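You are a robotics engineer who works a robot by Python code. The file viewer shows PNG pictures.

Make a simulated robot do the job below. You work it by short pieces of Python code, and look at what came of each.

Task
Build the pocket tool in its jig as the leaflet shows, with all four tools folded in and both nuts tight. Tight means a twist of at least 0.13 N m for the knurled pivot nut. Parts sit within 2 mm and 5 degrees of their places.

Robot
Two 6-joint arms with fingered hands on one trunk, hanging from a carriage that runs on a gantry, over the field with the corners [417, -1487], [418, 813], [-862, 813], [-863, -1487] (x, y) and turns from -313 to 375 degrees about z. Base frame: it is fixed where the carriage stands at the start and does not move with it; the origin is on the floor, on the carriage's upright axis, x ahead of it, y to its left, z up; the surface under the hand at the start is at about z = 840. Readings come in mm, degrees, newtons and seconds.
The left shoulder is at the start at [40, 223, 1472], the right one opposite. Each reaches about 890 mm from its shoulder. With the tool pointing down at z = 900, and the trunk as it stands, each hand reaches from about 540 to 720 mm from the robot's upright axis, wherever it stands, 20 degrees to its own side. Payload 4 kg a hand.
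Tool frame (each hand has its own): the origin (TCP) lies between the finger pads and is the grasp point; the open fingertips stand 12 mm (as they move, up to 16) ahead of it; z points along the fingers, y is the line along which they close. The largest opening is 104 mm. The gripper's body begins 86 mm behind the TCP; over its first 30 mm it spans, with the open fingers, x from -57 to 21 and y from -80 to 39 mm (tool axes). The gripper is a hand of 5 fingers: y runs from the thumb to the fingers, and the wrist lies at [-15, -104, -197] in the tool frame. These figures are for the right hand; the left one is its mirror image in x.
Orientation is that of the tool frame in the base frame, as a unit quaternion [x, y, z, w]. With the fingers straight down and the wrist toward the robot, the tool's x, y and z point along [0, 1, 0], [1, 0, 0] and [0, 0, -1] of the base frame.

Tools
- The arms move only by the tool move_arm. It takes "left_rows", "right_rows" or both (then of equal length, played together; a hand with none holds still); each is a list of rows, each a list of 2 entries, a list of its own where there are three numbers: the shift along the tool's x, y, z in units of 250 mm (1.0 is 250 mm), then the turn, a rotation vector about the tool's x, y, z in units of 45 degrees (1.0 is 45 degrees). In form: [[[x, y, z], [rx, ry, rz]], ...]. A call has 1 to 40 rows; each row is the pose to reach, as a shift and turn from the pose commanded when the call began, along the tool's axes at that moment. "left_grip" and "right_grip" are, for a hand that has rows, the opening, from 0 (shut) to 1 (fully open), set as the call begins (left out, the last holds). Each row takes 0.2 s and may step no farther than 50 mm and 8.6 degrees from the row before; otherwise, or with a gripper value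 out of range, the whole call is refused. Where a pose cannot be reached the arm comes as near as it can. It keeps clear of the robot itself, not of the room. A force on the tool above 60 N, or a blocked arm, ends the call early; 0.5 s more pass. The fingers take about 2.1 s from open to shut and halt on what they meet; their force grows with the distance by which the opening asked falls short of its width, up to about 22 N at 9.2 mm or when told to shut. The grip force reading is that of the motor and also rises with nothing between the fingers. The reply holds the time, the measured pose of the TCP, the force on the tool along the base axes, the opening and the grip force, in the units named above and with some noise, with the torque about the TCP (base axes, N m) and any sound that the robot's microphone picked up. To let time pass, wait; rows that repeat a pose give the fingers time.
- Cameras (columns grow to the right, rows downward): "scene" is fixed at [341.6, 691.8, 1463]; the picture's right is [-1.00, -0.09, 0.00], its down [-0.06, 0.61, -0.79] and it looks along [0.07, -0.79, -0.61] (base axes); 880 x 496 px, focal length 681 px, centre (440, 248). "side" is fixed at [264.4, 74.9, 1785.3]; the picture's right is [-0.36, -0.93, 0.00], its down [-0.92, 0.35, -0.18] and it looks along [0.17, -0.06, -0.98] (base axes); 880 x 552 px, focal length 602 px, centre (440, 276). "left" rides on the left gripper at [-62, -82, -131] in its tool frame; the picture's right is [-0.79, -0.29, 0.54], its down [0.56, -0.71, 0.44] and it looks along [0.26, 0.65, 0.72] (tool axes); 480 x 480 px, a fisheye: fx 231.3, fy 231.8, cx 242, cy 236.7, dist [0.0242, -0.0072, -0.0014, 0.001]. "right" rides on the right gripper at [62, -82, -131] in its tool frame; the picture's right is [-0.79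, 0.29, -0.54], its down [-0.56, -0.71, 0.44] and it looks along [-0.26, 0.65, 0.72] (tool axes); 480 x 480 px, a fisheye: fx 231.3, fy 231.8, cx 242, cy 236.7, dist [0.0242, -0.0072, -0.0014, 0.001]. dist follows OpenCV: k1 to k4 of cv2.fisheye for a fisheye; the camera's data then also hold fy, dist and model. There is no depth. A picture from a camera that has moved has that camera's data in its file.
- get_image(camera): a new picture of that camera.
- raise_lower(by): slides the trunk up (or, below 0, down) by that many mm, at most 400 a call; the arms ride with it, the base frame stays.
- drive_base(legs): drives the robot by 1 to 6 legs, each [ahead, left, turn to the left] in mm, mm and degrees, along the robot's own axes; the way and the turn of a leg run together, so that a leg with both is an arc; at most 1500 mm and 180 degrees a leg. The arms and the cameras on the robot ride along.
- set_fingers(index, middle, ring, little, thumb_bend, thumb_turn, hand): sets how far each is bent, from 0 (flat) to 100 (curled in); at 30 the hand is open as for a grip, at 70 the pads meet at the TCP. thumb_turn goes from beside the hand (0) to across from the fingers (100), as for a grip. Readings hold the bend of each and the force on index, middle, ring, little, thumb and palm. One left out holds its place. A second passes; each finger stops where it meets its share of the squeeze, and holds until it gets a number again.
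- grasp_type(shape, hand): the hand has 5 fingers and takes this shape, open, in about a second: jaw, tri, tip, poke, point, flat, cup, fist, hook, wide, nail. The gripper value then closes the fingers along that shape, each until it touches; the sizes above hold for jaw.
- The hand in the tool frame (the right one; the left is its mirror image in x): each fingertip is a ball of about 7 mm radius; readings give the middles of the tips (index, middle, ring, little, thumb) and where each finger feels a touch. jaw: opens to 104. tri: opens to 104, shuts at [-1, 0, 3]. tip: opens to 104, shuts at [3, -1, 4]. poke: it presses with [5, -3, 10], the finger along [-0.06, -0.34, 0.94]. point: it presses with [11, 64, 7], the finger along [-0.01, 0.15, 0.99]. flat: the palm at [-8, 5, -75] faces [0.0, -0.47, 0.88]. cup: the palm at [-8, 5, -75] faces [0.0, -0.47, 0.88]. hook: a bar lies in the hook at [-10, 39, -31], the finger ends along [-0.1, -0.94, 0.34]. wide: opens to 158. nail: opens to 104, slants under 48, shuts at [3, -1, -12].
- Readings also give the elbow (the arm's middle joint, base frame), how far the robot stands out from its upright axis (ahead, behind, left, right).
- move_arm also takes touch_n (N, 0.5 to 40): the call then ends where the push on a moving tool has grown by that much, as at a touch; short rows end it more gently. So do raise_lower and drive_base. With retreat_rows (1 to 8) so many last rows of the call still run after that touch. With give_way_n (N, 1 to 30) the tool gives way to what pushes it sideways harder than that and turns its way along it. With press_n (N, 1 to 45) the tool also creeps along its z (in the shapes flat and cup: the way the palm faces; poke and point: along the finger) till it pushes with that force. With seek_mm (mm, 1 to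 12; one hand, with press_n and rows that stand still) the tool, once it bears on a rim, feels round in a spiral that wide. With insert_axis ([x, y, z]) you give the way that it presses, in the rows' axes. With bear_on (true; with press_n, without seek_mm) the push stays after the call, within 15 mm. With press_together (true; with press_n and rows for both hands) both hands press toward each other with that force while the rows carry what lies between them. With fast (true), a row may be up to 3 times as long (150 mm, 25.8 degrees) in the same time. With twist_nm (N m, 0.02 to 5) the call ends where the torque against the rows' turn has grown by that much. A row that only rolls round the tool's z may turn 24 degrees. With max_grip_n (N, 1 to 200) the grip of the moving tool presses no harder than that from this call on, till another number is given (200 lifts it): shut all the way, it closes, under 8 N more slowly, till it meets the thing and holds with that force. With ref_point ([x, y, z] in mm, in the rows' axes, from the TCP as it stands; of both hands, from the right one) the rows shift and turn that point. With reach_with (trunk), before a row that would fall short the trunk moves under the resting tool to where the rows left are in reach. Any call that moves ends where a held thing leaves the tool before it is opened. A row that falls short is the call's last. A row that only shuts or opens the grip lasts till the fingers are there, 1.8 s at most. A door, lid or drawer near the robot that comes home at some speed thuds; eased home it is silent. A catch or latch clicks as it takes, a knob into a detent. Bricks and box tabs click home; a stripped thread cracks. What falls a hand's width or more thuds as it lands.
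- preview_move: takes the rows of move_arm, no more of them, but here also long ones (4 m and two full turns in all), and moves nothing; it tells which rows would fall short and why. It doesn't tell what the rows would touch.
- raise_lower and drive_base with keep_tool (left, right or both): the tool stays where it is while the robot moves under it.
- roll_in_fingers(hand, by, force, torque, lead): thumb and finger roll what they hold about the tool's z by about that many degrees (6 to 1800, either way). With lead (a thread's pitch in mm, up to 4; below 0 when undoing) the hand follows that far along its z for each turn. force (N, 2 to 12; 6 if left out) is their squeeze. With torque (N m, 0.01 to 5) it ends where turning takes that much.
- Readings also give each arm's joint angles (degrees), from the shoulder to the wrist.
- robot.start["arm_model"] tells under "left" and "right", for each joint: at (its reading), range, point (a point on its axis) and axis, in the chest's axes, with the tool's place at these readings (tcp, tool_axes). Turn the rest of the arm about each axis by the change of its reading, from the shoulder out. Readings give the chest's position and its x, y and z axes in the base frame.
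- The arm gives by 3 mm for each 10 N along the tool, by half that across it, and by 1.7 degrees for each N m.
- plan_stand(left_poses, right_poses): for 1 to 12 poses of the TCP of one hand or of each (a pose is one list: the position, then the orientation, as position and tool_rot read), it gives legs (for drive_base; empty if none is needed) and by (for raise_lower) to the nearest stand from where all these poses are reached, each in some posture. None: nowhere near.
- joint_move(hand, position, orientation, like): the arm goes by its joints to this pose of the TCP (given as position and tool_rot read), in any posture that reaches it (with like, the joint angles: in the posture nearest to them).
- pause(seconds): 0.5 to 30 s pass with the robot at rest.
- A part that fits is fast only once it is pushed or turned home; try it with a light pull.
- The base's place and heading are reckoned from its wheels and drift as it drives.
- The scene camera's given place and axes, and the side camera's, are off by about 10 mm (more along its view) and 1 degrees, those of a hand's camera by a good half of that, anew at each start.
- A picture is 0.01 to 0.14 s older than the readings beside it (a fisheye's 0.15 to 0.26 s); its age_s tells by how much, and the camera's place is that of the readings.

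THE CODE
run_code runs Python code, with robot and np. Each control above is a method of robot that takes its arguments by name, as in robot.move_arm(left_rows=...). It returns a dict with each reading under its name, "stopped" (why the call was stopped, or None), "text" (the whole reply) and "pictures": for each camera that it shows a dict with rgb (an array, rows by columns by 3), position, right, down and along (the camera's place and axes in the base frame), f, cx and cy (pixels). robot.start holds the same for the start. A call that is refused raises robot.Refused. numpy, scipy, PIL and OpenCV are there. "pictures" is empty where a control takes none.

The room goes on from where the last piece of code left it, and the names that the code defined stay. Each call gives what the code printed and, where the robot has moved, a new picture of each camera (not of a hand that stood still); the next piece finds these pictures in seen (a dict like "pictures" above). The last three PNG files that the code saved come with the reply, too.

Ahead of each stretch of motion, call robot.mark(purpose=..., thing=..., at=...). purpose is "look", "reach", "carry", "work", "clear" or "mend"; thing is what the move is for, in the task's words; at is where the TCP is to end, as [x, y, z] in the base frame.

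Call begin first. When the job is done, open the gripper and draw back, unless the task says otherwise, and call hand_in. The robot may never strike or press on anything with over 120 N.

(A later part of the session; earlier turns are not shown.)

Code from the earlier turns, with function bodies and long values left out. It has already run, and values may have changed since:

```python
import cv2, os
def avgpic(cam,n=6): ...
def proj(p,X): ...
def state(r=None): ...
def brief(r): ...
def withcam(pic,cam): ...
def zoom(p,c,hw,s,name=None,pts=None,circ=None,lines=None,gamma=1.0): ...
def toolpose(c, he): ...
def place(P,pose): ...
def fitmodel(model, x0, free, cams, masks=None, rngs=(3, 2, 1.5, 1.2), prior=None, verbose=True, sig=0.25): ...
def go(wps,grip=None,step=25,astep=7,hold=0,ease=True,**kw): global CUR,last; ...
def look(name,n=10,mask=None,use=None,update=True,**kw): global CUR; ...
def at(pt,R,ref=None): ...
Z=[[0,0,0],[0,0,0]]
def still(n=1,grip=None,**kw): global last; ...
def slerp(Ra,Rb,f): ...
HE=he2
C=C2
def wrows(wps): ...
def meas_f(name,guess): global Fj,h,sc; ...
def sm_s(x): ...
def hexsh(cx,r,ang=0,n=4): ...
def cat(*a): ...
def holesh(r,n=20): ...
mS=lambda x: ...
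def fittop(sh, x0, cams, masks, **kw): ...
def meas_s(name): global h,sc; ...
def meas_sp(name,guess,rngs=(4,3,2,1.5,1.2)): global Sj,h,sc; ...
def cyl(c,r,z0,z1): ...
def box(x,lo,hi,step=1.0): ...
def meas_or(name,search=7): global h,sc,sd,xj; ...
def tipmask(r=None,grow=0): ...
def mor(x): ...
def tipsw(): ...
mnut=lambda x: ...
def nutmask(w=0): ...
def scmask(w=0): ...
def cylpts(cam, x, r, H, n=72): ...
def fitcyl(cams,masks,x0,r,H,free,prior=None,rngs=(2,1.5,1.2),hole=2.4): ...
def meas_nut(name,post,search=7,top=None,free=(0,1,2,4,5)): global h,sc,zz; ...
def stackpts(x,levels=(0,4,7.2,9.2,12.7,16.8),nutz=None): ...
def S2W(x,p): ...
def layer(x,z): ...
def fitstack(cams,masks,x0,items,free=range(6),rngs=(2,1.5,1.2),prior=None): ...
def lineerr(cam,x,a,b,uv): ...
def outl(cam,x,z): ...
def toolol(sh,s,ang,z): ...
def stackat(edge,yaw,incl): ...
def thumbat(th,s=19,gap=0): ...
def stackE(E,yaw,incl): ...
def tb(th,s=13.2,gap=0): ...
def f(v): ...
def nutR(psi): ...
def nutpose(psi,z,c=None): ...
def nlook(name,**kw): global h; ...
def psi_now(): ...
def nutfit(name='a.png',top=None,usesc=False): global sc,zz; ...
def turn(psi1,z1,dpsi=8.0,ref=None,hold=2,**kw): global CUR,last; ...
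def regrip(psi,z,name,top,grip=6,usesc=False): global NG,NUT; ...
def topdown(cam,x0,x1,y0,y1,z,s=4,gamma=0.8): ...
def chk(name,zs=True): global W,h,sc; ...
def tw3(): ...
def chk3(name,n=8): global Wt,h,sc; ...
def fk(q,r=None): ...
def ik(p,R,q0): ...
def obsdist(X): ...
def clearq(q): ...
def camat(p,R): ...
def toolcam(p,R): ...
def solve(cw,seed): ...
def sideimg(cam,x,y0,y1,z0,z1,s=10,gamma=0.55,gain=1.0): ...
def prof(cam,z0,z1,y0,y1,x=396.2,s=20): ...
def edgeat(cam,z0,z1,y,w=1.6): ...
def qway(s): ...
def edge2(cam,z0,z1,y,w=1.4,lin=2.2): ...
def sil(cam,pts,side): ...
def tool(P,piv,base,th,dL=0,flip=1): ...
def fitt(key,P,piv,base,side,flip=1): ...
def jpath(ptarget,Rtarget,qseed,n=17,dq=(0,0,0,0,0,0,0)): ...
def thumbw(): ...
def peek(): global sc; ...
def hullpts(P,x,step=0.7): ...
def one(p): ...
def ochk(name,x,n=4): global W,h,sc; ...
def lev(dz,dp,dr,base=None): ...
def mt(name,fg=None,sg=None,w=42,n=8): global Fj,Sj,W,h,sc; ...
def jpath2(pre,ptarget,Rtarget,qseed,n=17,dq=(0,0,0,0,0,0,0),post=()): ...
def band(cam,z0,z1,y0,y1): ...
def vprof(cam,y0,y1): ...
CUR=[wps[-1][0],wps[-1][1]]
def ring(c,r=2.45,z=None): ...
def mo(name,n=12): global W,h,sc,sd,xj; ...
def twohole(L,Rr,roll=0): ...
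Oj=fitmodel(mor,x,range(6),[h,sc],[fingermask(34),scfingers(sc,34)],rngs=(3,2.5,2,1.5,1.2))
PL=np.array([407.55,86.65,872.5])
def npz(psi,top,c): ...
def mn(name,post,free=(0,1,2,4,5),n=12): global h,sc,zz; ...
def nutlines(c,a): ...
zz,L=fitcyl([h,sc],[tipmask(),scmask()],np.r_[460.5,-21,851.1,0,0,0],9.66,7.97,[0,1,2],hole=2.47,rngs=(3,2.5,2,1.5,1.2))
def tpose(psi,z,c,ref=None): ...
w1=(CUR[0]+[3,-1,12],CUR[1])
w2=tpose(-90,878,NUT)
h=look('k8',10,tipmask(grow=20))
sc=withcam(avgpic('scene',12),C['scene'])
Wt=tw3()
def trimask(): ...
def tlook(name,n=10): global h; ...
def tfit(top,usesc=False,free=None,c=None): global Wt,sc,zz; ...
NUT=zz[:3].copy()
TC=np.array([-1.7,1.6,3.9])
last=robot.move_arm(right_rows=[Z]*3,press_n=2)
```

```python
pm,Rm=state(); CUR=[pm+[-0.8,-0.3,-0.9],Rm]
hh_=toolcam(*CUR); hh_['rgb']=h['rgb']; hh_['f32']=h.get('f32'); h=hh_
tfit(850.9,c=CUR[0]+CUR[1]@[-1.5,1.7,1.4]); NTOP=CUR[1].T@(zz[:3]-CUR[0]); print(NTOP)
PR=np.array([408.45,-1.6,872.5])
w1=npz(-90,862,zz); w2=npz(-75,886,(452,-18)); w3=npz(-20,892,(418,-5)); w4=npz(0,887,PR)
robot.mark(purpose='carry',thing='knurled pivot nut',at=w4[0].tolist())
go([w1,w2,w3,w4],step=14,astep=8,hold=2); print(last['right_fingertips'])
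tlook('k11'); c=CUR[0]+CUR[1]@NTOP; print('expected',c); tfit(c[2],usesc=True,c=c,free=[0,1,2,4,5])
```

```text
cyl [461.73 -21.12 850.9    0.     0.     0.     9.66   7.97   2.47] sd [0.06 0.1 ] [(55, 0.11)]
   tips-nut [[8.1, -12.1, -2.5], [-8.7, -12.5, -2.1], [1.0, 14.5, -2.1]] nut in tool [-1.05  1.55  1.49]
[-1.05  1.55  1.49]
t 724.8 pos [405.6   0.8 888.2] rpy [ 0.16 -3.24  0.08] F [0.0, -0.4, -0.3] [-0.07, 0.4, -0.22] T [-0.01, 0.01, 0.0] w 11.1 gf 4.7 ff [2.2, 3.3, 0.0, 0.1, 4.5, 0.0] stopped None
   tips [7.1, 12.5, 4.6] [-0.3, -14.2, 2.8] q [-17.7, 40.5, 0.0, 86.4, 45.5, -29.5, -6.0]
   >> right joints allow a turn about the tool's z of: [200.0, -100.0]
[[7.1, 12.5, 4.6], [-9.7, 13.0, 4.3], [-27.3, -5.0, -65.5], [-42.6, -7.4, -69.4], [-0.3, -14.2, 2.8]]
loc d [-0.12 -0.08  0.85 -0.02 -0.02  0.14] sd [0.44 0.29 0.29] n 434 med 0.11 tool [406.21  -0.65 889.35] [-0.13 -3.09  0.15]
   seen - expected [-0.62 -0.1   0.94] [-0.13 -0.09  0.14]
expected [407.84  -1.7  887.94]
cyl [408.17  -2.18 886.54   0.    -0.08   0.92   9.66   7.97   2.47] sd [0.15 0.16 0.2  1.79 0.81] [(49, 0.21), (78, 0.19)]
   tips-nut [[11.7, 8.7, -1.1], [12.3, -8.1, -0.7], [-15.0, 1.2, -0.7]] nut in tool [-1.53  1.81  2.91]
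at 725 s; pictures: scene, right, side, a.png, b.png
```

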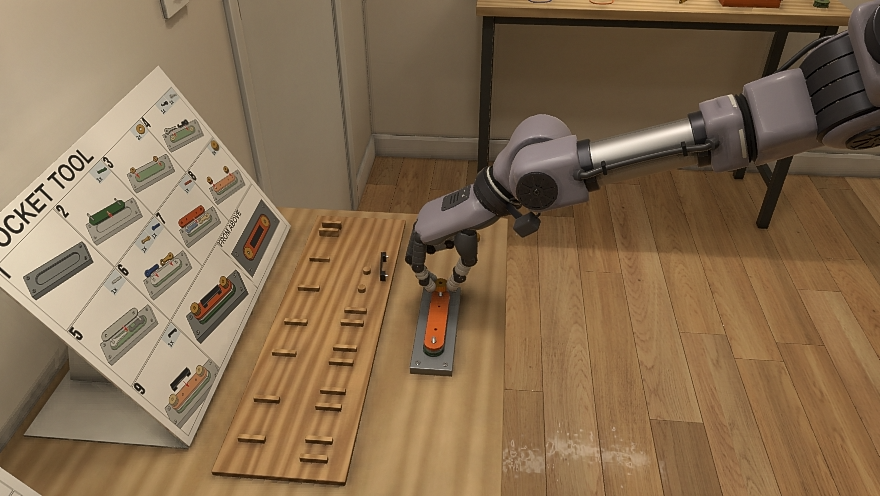

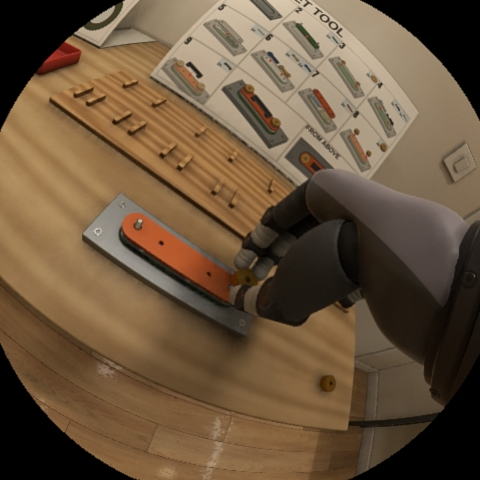

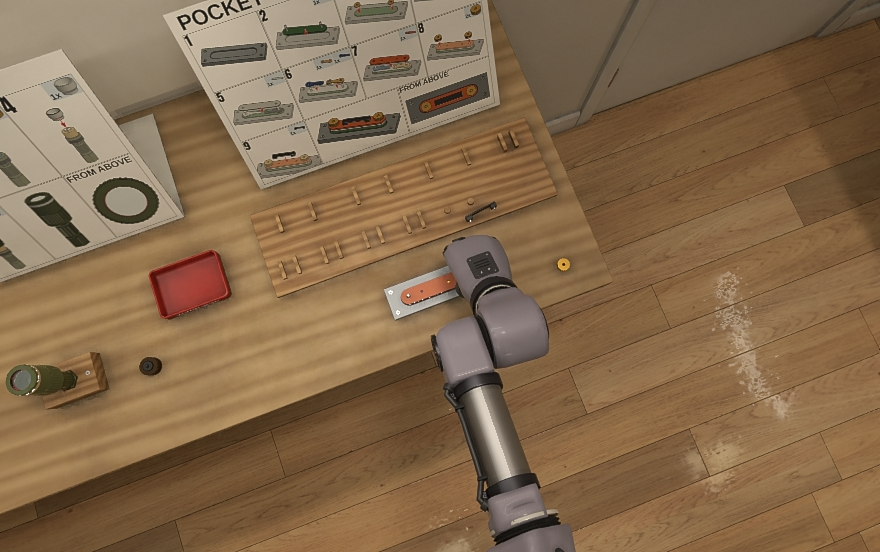

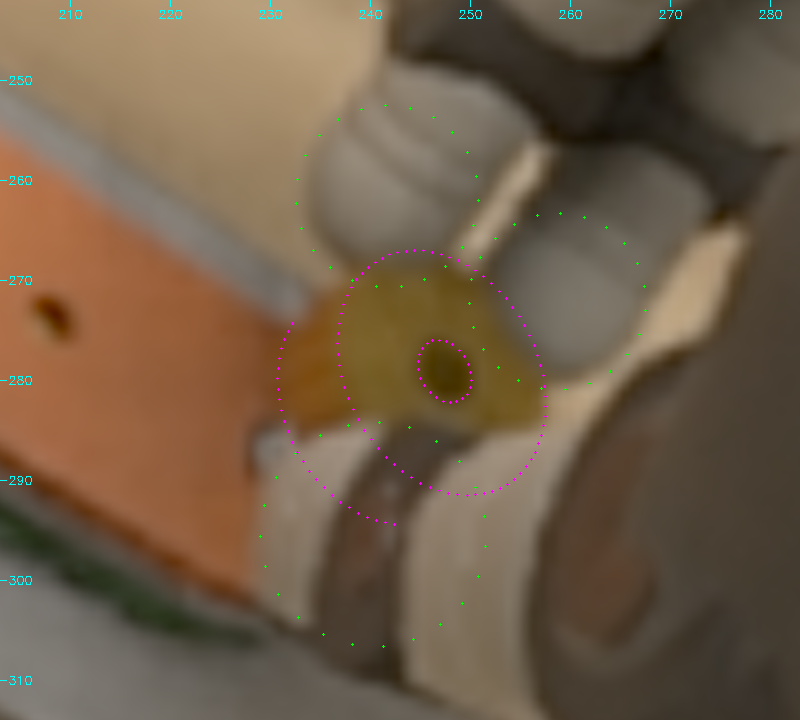

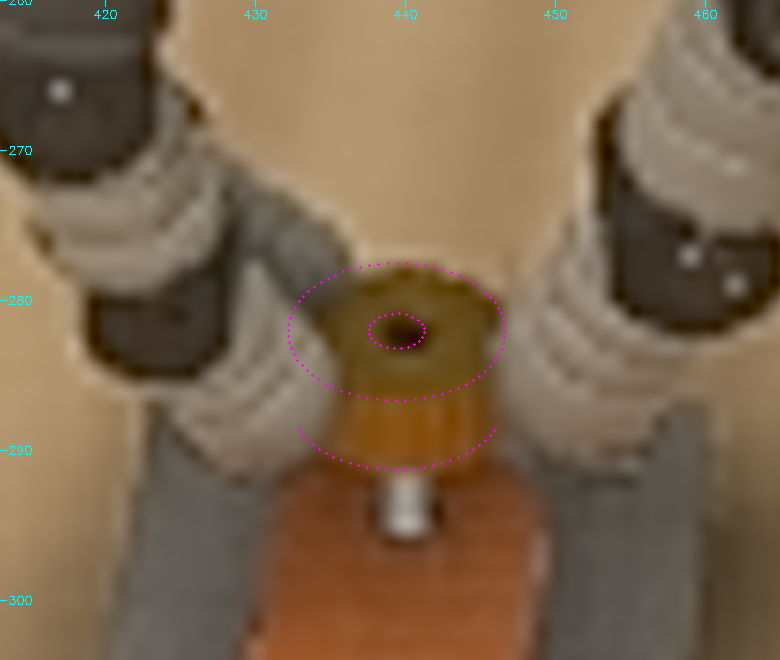

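```python
def scm3():
    m=np.zeros((496,880),np.uint8); T=lambda t:tuple(np.round(proj(sc,CUR[0]+CUR[1]@np.array(t))).astype(int).tolist())
    Tp=np.array(last['right_fingertips'])+[0,1,0]
    for k in (0,1): cv2.line(m,T(Tp[k]),T(Tp[k]+[3,14,-22]),1,15)
    cv2.line(m,T(Tp[4]),T(Tp[4]+[0,-14,-22]),1,17); cv2.circle(m,T([0,1,6]),10,1,-1)
    return m>0
def ofit(usesc=True,usesd=False,show=True):
    global Oj,PL,PR
    nm=np.zeros((480,480),np.uint8); cv2.circle(nm,(243,280),17,1,-1)
    big=cv2.dilate(trimask().astype(np.uint8),np.ones((5,5),np.uint8))>0
    cams=[h]; ms=[tipmask()|big|(nm>0)]
    if usesc: cams.append(sc); ms.append(scm3())
    Oj[2]=864.95; Oj[4]=Oj[5]=0
    Oj=fitmodel(mor,Oj,[0,1,3],cams,ms,rngs=(2.5,2,1.5,1.2)); a=place(np.array([[-44,0],[44,0]]),Oj)
    PR=np.r_[a[0,:2],872.5]; PL=np.r_[a[1,:2],872.5]; print('   PR',PR,'PL',PL)
    if show: zoom(h,(205,268),(90,65),6,'c.png',gamma=0.7,lines=[place(mor(Oj)[0],Oj)],pts=[PL,PR])
ofit(); zoom(sc,(438,315),(26,42),11,'b.png',gamma=0.7,lines=[place(mor(Oj)[0],Oj)],pts=[PL,PR])
```

```text
fit [407.16  42.84 864.95  89.97   0.     0.    88.14  11.96] sd [0.03 0.06 0.06] [(192, 0.14), (212, 0.18)]
   PR [407.14  -1.16 872.5 ] PL [407.18  86.84 872.5 ]
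at 725 s; pictures: c.png, b.png
```

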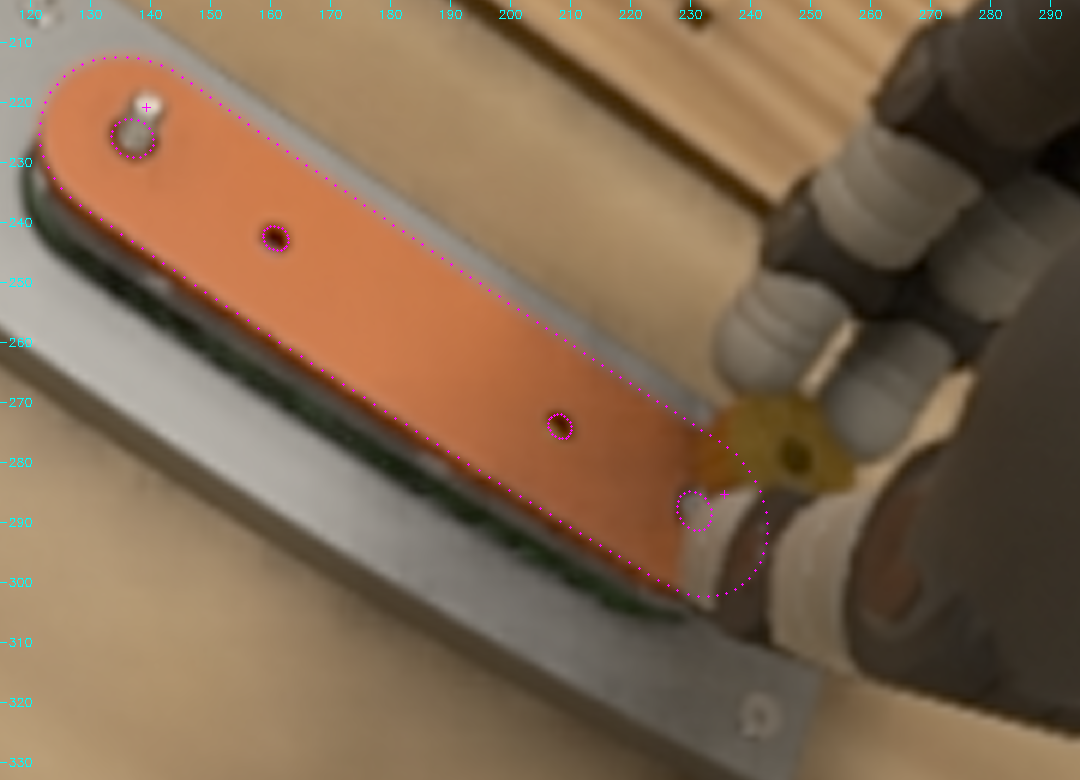

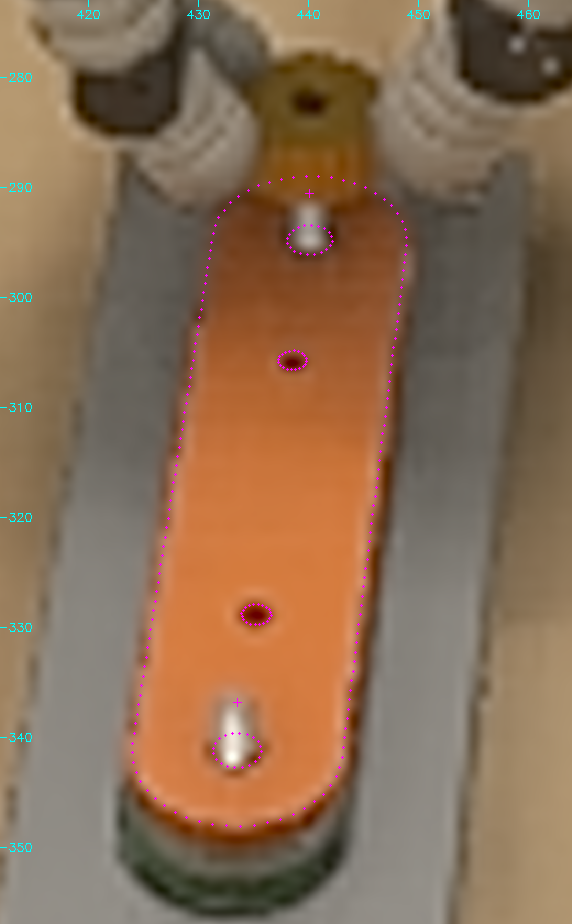

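```python
NTOP=CUR[1].T@(zz[:3]+[-0.15,0,0]-CUR[0])
w1=npz(0,884.2,PR); w2=npz(0,878.0,PR)
robot.mark(purpose='carry',thing='knurled pivot nut',at=w2[0].tolist())
go([w1,w2],step=1.8,hold=2,touch_n=2.5)
tlook('k12'); c=CUR[0]+CUR[1]@NTOP; print('expected',c); tfit(c[2],usesc=True,c=c,free=[0,1,2,4,5]); ofit()
```

```text
t 726.9 pos [405.2   1.4 881.5] rpy [ 0.08 -3.    0.08] F [-0.5, -1.0, 0.7] [0.3, -0.34, 1.89] T [-0.01, 0.01, 0.01] w 12.5 gf 6.5 ff [2.0, 2.8, 0.1, 0.0, 4.2, 0.0] stopped stopped in row 8 (right hand): the force on the tool changed by as much as was asked; the commanded pose now lies on the row's line, as far along as the tool got
   tips [7.9, 11.6, 2.7] [-0.6, -12.4, 2.2] q [-16.9, 39.4, 0.0, 84.9, 45.9, -29.3, -7.8]
   >> right joints allow a turn about the tool's z of: [190.0, -90.0]
   >> stopped in row 8 (right hand): the force on the tool changed by as much as was asked; the commanded pose now lies on the row's line, as far along as the tool got
loc d [ 0.26 -0.37  0.51 -0.02 -0.04  0.05] sd [0.44 0.27 0.32] n 425 med 0.11 tool [405.26  -0.13 881.49] [-0.11 -2.96  0.04]
   seen - expected [-0.08 -0.5   0.68] [-0.11  0.04  0.04]
expected [407.06  -1.66 878.68]
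cyl [407.47  -1.32 879.62   0.    -0.37   0.77   9.66   7.97   2.47] sd [0.15 0.15 0.2  1.52 0.9 ] [(49, 0.13), (66, 0.16)]
   tips-nut [[10.5, 9.1, -0.2], [9.9, -9.1, 0.0], [-13.5, 0.6, -0.9]] nut in tool [-1.19  2.11  1.98]
fit [407.22  42.92 864.95  90.06   0.     0.    88.14  11.96] sd [0.03 0.06 0.07] [(185, 0.12), (190, 0.17)]
   PR [407.26  -1.08 872.5 ] PL [407.18  86.92 872.5 ]
at 727 s; pictures: scene, right, side, a.png, b.png, c.png
```

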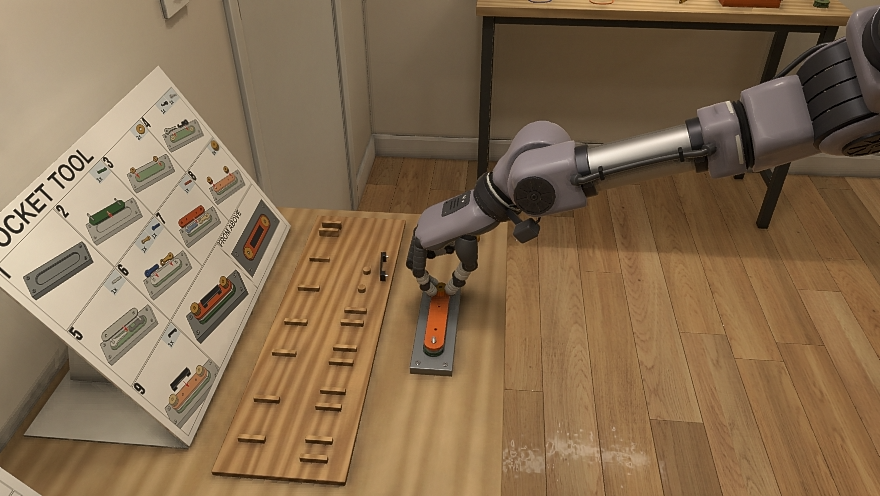

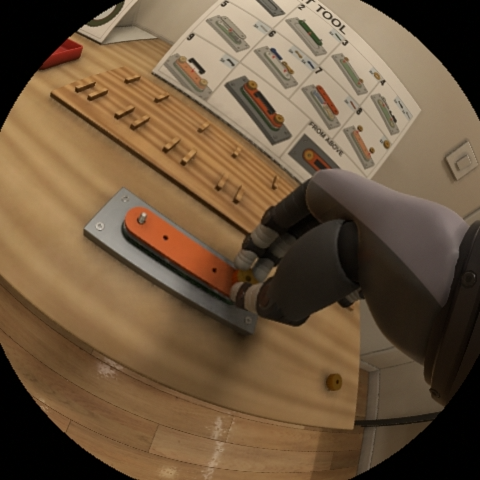

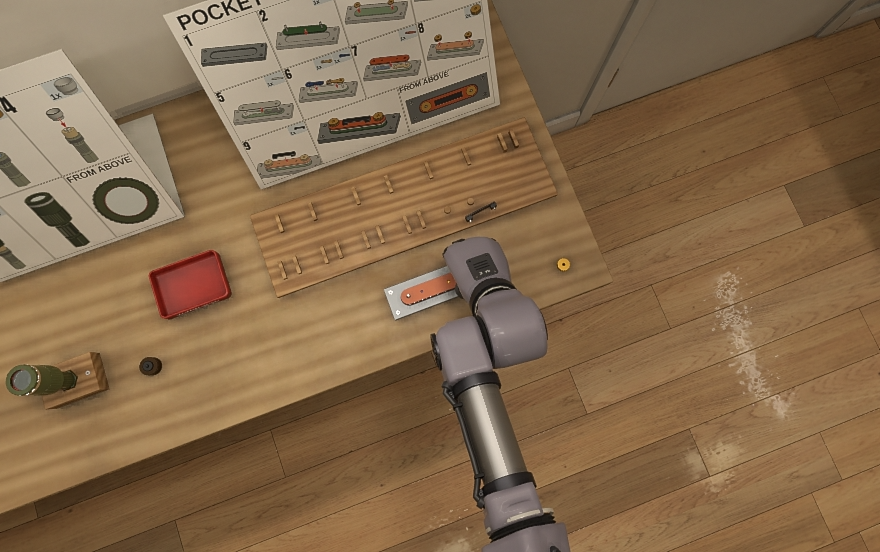

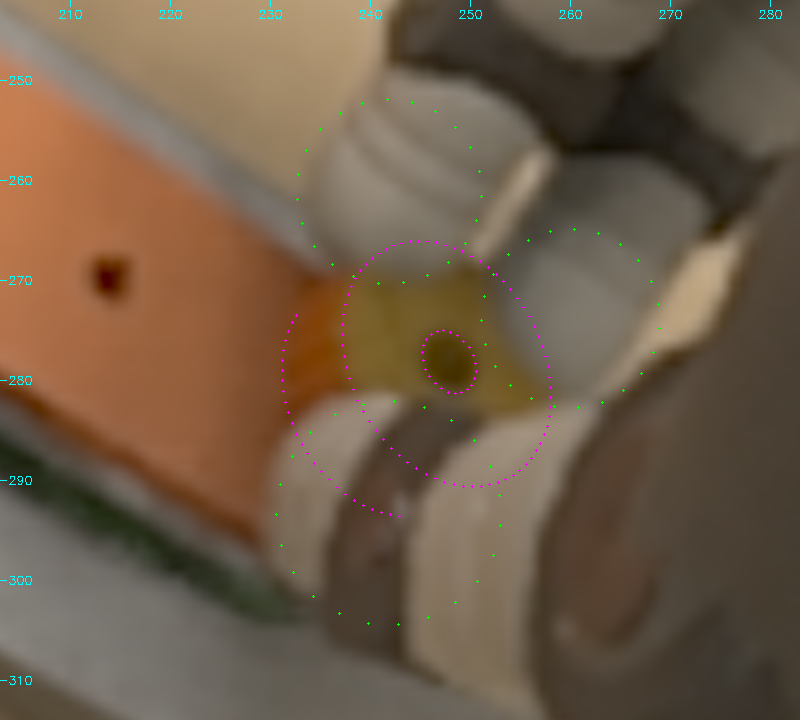

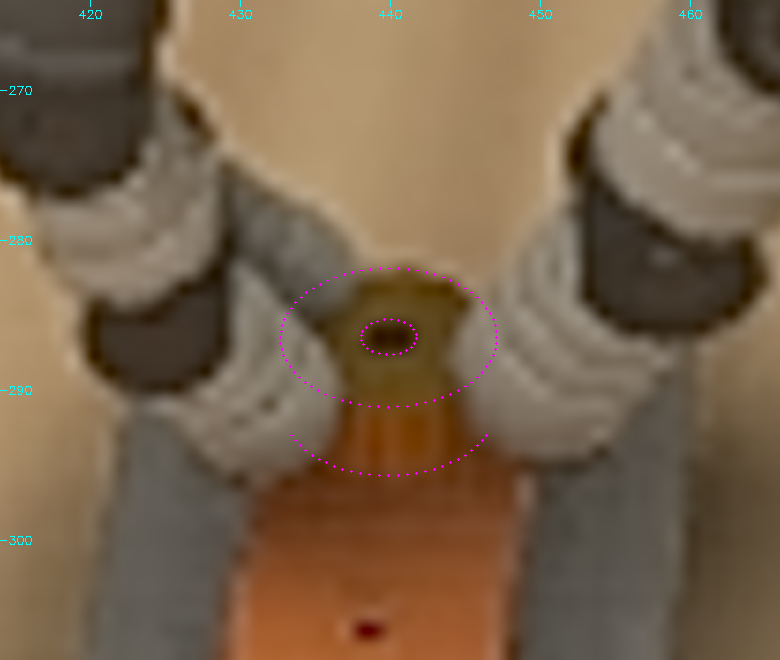

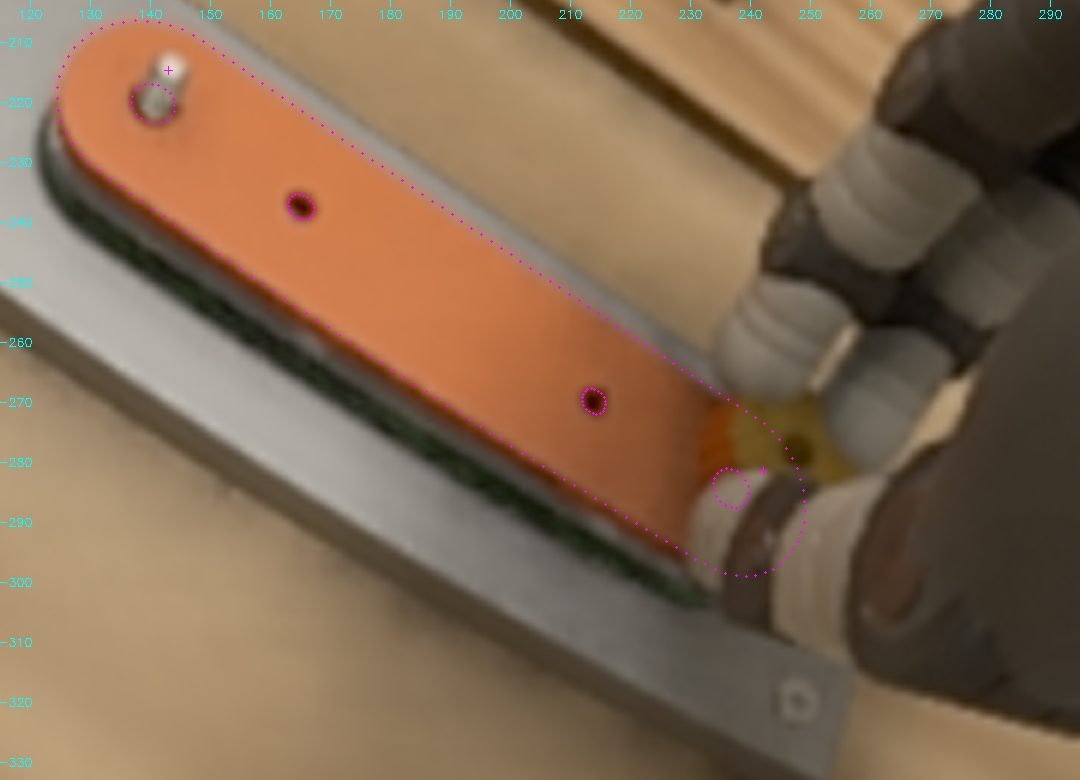

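```python
NUT=np.array([407.7,-1.4,879.6]); NG=CUR[1].T@(zz[:3]-CUR[0]); NTOP=NG.copy()
ERR=[]
def tchk(name,usesc=False,top=None):
    p0=CUR[0]+CUR[1]@NG; pm=state()[0]
    tlook(name); c=CUR[0]+CUR[1]@NG; ERR.append((psi_now(),c-p0,CUR[0]-pm)); print('   psi',round(psi_now(),1),'grip axis',c,'err',c-p0)
    tfit(top or c[2],usesc=usesc,c=c)
robot.mark(purpose='work',thing='knurled pivot nut',at=CUR[0].tolist())
turn(-65,879.3,twist_nm=0.12)
tchk('k13',top=879.4); ofit(usesc=False)
```

```text
t 729.4 pos [407.7   2.9 881.6] rpy [  0.34  -3.24 -65.16] F [0.0, -2.3, 1.0] [-0.33, -2.09, 0.87] T [-0.03, 0.01, -0.01] w 11.0 gf 7.4 ff [3.4, 4.6, 0.0, 0.0, 4.4, 0.0] stopped None
   tips [7.9, 11.6, 2.7] [-0.4, -12.3, 2.1] q [-8.4, 21.3, 0.0, 80.5, -19.4, -58.1, 79.2]
   >> right joints allow a turn about the tool's z of: [120.0, -160.0]
loc d [ 0.03 -1.34  0.28  0.06 -0.05  0.14] sd [0.27 0.25 0.16] n 439 med 0.14 tool [407.68   1.86 881.71] [  0.17  -2.99 -65.14]
   seen - expected [-0.16  0.75  0.54] [ 0.09 -0.15 -0.13]
   psi -65.1 grip axis [407.54  -0.64 879.84] err [-0.16  0.76  0.54]
cyl [407.63  -1.3  879.4    0.     0.     0.     9.66   7.97   2.47] sd [0.14 0.14] [(35, 0.22)]
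   tips-nut [[12.6, -5.1, 0.3], [-2.8, -13.5, -1.6], [-5.0, 13.1, -0.4]] nut in tool [-1.38  2.72  2.46]
fit [407.36  42.96 864.95  89.67   0.     0.    88.14  11.96] sd [0.04 0.06 0.07] [(169, 0.21)]
   PR [407.11  -1.04 872.5 ] PL [407.62  86.96 872.5 ]
at 729 s; pictures: scene, right, side, a.png, c.png
```

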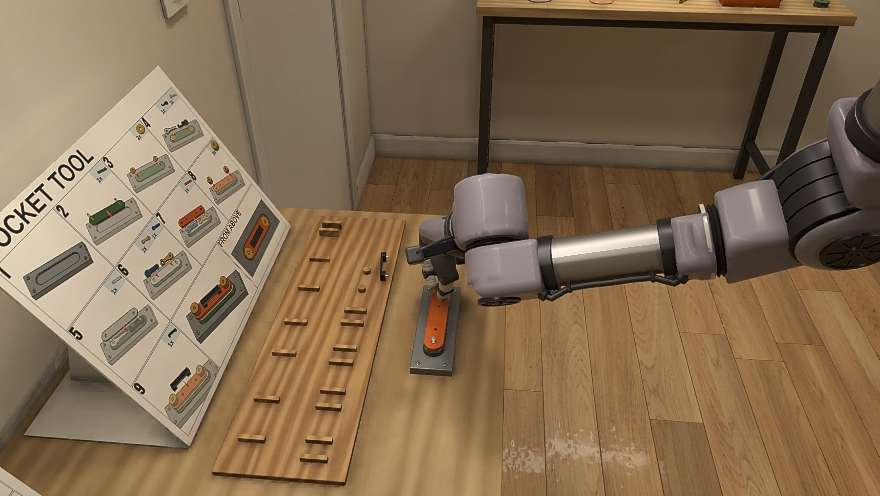

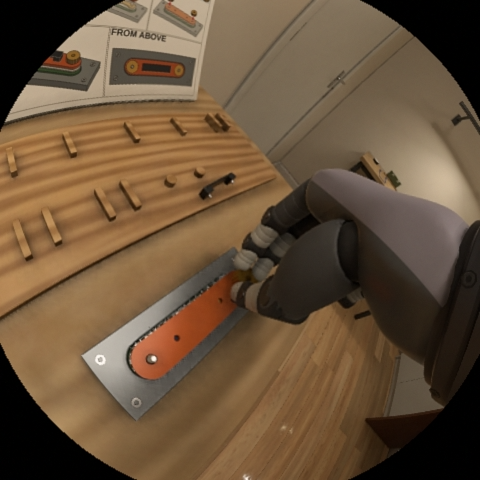

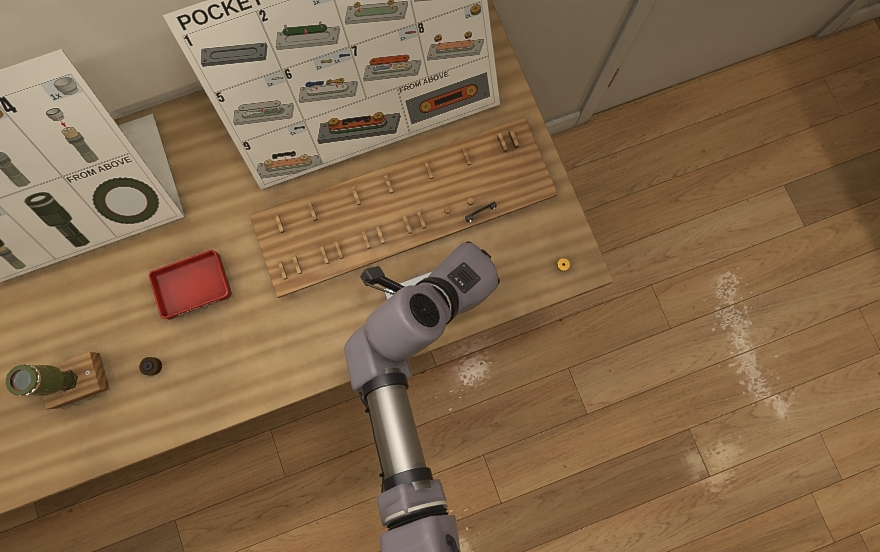

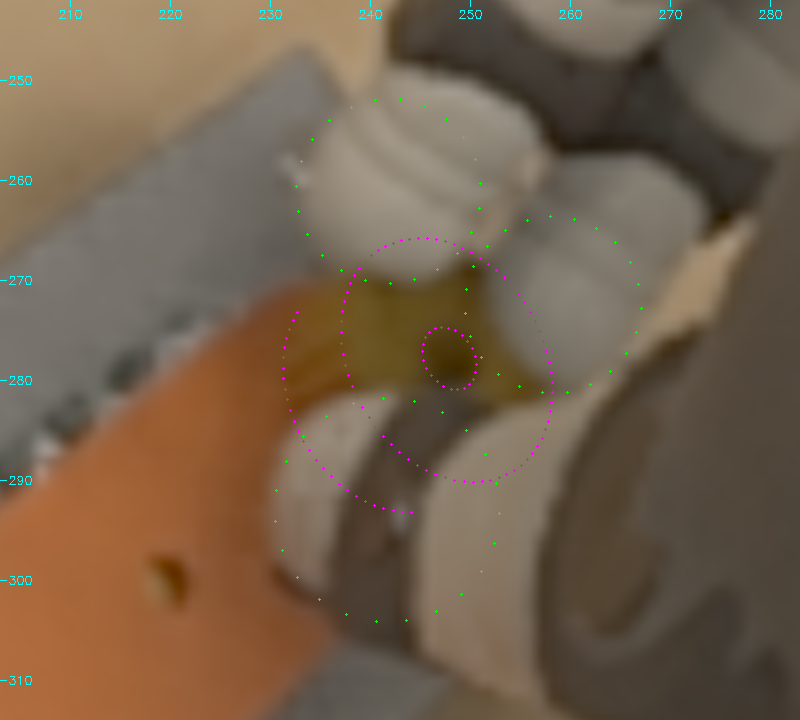

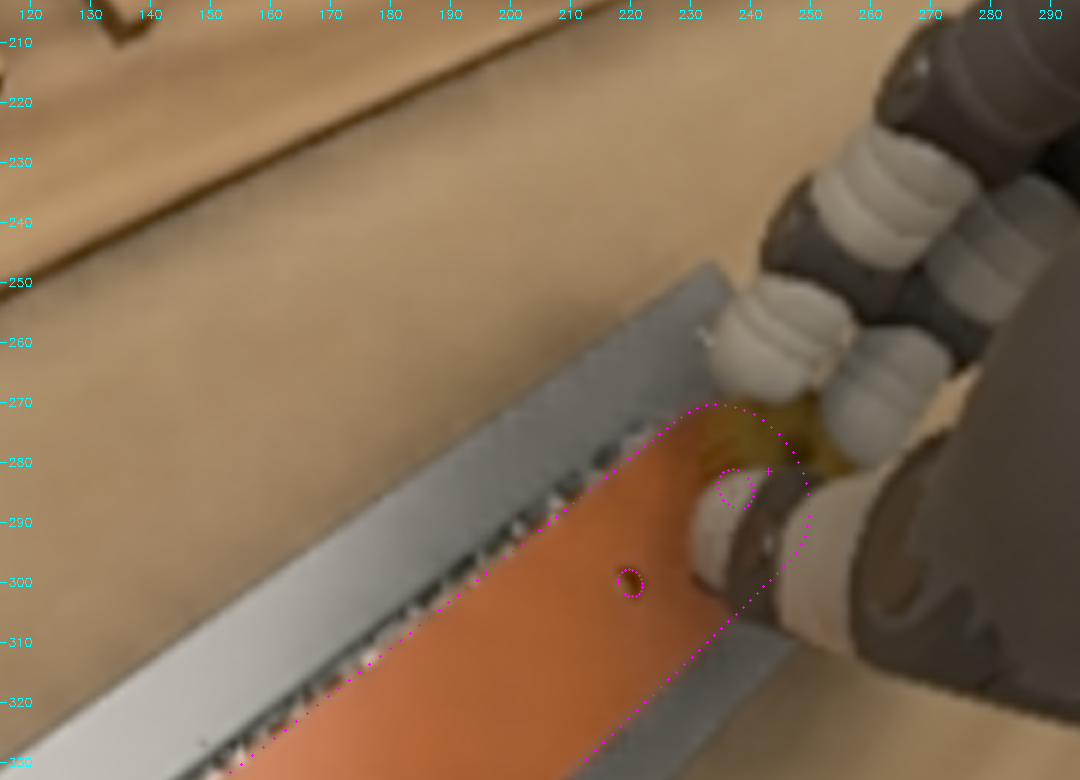

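```python
NUT=np.array([407.7,-1.8,879.0])
turn(-135,878.7,twist_nm=0.12)
tchk('k14',top=879.0); ofit(usesc=False)
```

```text
t 732.1 pos [410.8   0.1 879.6] rpy [  -0.05   -2.87 -135.18] F [0.0, -1.8, 2.1] [0.08, -1.12, 2.54] T [0.02, 0.04, 0.04] w 11.1 gf 7.6 ff [4.2, 4.2, 0.0, 0.0, 4.9, 0.1] stopped None
   tips [7.9, 11.6, 2.7] [-0.3, -12.1, 1.9] q [19.4, 16.0, 0.0, 49.9, -16.2, -94.8, 128.0]
   >> right joints allow a turn about the tool's z of: [30.0, -220.0]
loc d [-0.25 -0.33 -0.88 -0.05 -0.06 -0.04] sd [0.36 0.4  0.27] n 295 med 0.19 tool [411.36  -0.32 880.93] [  -0.2    -2.81 -135.21]
   seen - expected [1.26 0.76 0.36] [ 0.28  0.01 -0.22]
   psi -135.2 grip axis [408.95  -1.02 879.05] err [1.25 0.78 0.35]
cyl [408.25  -2.23 879.     0.     0.     0.     9.66   7.97   2.47] sd [0.1  0.12] [(41, 0.14)]
   tips-nut [[-0.4, -12.6, -0.2], [-13.5, -1.1, -2.0], [10.7, 9.9, -0.5]] nut in tool [-0.83  3.46  2.1 ]
fit [407.96  42.92 864.95  90.37   0.     0.    88.14  11.96] sd [0.07 0.09 0.14] [(122, 0.14)]
   PR [408.24  -1.08 872.5 ] PL [407.68  86.92 872.5 ]
at 732 s; pictures: scene, right, side, a.png, c.png
```

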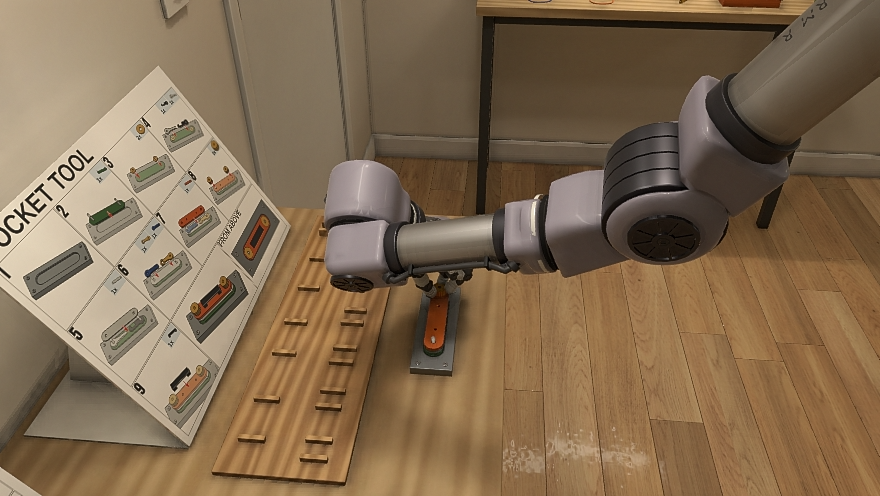

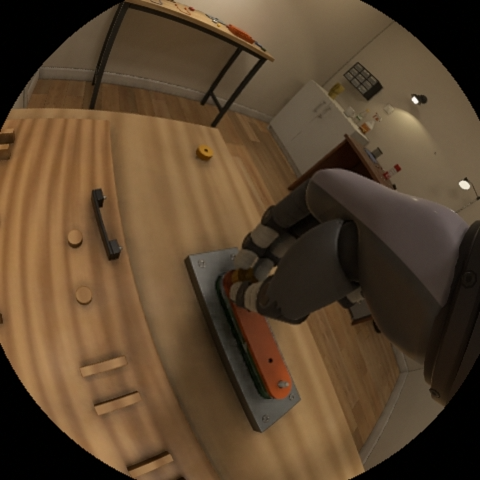

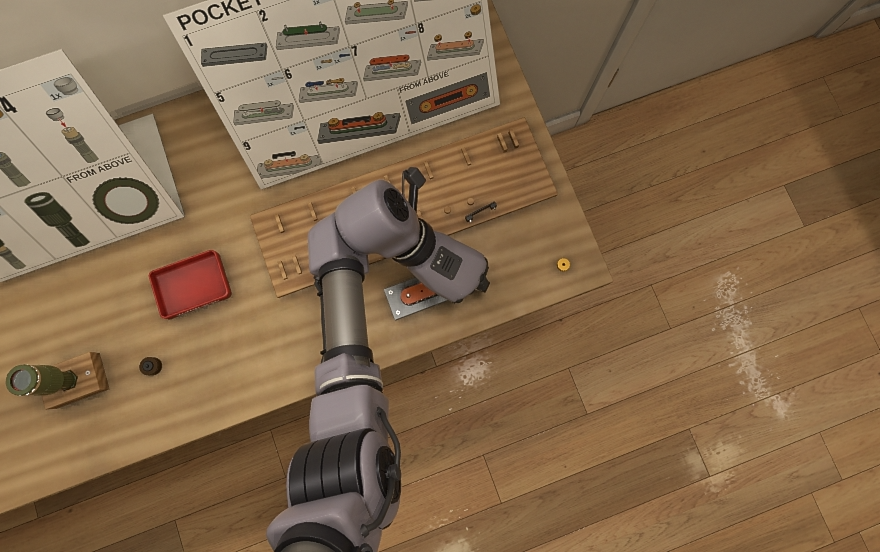

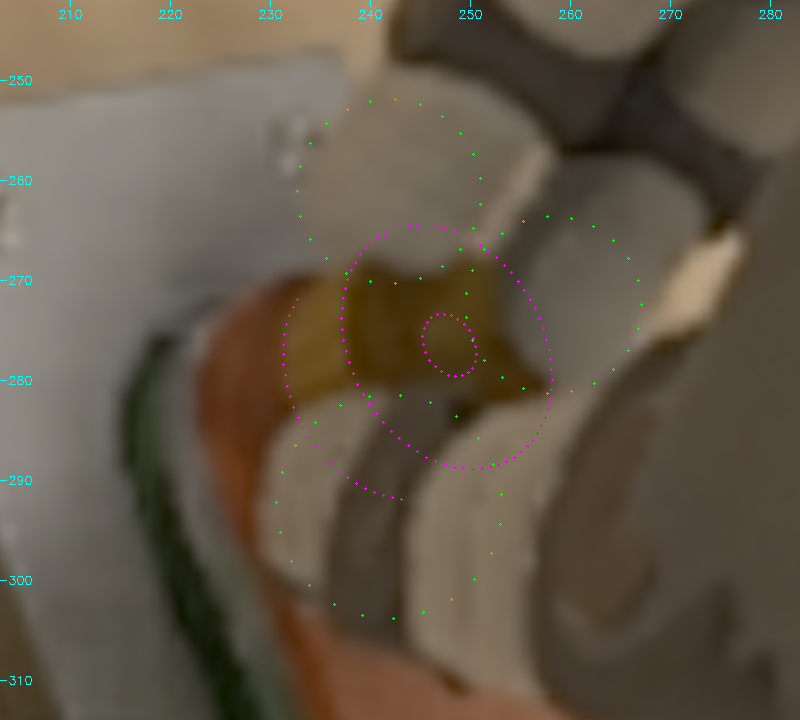

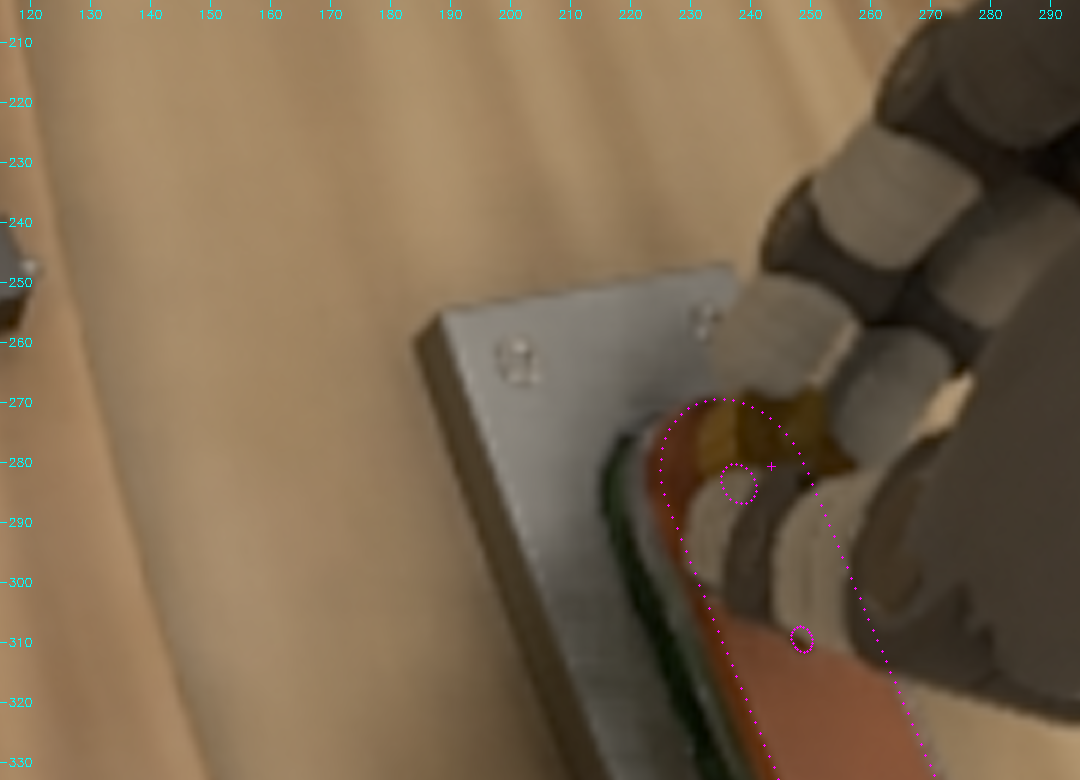

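```python
TC=np.array([-1.4,1.7,3.6])
def arc(psi1,tgt,ref,dpsi=8.3,lift=0,ff=None,first=0,hold=2,blend=3,**kw):
    # turn about a vertical axis through tgt (xyz of ref at the end); ff(psi)= expected error to subtract
    global last,CUR
    psi0=psi_now(); g0=CUR[0]+CUR[1]@ref; dR=CUR[1]@nutR(psi0).T; g1=np.array(tgt,float)
    n=int(np.ceil(abs(psi1-psi0)/dpsi))+1; w=np.ones(n); w[0]=w[-1]=0.5; s=np.cumsum(w)/w.sum(); wps=[]
    for f in s:
        fx=min(1,f*blend); ps=psi0+(psi1-psi0)*f
        p=np.r_[g0[:2]+(g1[:2]-g0[:2])*fx,g0[2]+(g1[2]-g0[2])*f+lift*min(1,2*np.sin(np.pi*f))]
        e=ff(ps)-ff(psi0) if ff else 0
        wps.append(at(p-e,slerp(dR,np.eye(3),fx)@nutR(ps),ref=ref))
    end=at(g1,nutR(psi1),ref=ref)
    last=robot.move_arm(right_rows=[Z]*first+wrows(wps+[wps[-1]]*hold),**kw); brief(last); CUR=[end[0],end[1]]; return wps
FFR={0:[0,0,0],-65:[-0.16,0.76,0.54],-135:[1.1,1.55,0.9],50:[0,0,0]}
def mkff(D):
    ks=sorted(D); V=np.array([D[k] for k in ks],float); return lambda ps:np.array([np.interp(ps,ks,V[:,i]) for i in range(3)])
robot.mark(purpose='work',thing='knurled pivot nut',at=tpose(50,877,NUT)[0].tolist())
arc(50,[408.1,-1.4,876.9],TC,lift=2.0,ff=mkff(FFR),first=1,right_grip=29/104)
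p0=CUR[0]+CUR[1]@TC; tlook('k15'); c=CUR[0]+CUR[1]@TC; print('centre',c,'err',c-p0); tfit(878.9,c=np.array([408.1,-1.3])); ofit(usesc=False)
```

```text
t 738.7 pos [405.9   0.4 880.2] rpy [-0.4  -2.95 50.49] F [1.0, -0.1, 0.1] [-0.43, -0.52, -0.26] T [-0.01, 0.0, -0.02] w 31.1 gf 0.0 ff [0.0, 0.1, 0.1, 0.0, 0.0, 0.0] stopped None
   tips [6.8, 22.0, 4.0] [0.4, -22.1, 3.8] q [3.5, 43.6, 0.0, 60.6, 88.5, -64.7, -88.1]
   >> right joints allow a turn about the tool's z of: [230.0, -30.0]
loc d [-0.56  0.6   0.03 -0.05 -0.11 -0.12] sd [0.29 0.37 0.28] n 417 med 0.25 tool [406.3   -0.94 879.69] [-0.46 -2.94 50.27]
   seen - expected [ 0.48  1.01 -0.72] [-0.34 -0.32  0.25]
centre [408.6   -0.4  876.19] err [ 0.5   1.   -0.71]
cyl [408.51  -0.83 878.9    0.     0.     0.     9.66   7.97   2.47] sd [0.06 0.06] [(117, 0.12)]
   tips-nut [[7.4, 22.0, -2.1], [20.3, 11.3, -1.4], [-15.8, -15.9, -4.1]] nut in tool [-1.62  1.45  0.88]
fit [407.79  43.19 864.95  90.33   0.     0.    88.14  11.96] sd [0.05 0.09 0.1 ] [(175, 0.14)]
   PR [408.05  -0.81 872.5 ] PL [407.54  87.19 872.5 ]
at 739 s; pictures: scene, right, side, a.png, c.png
```

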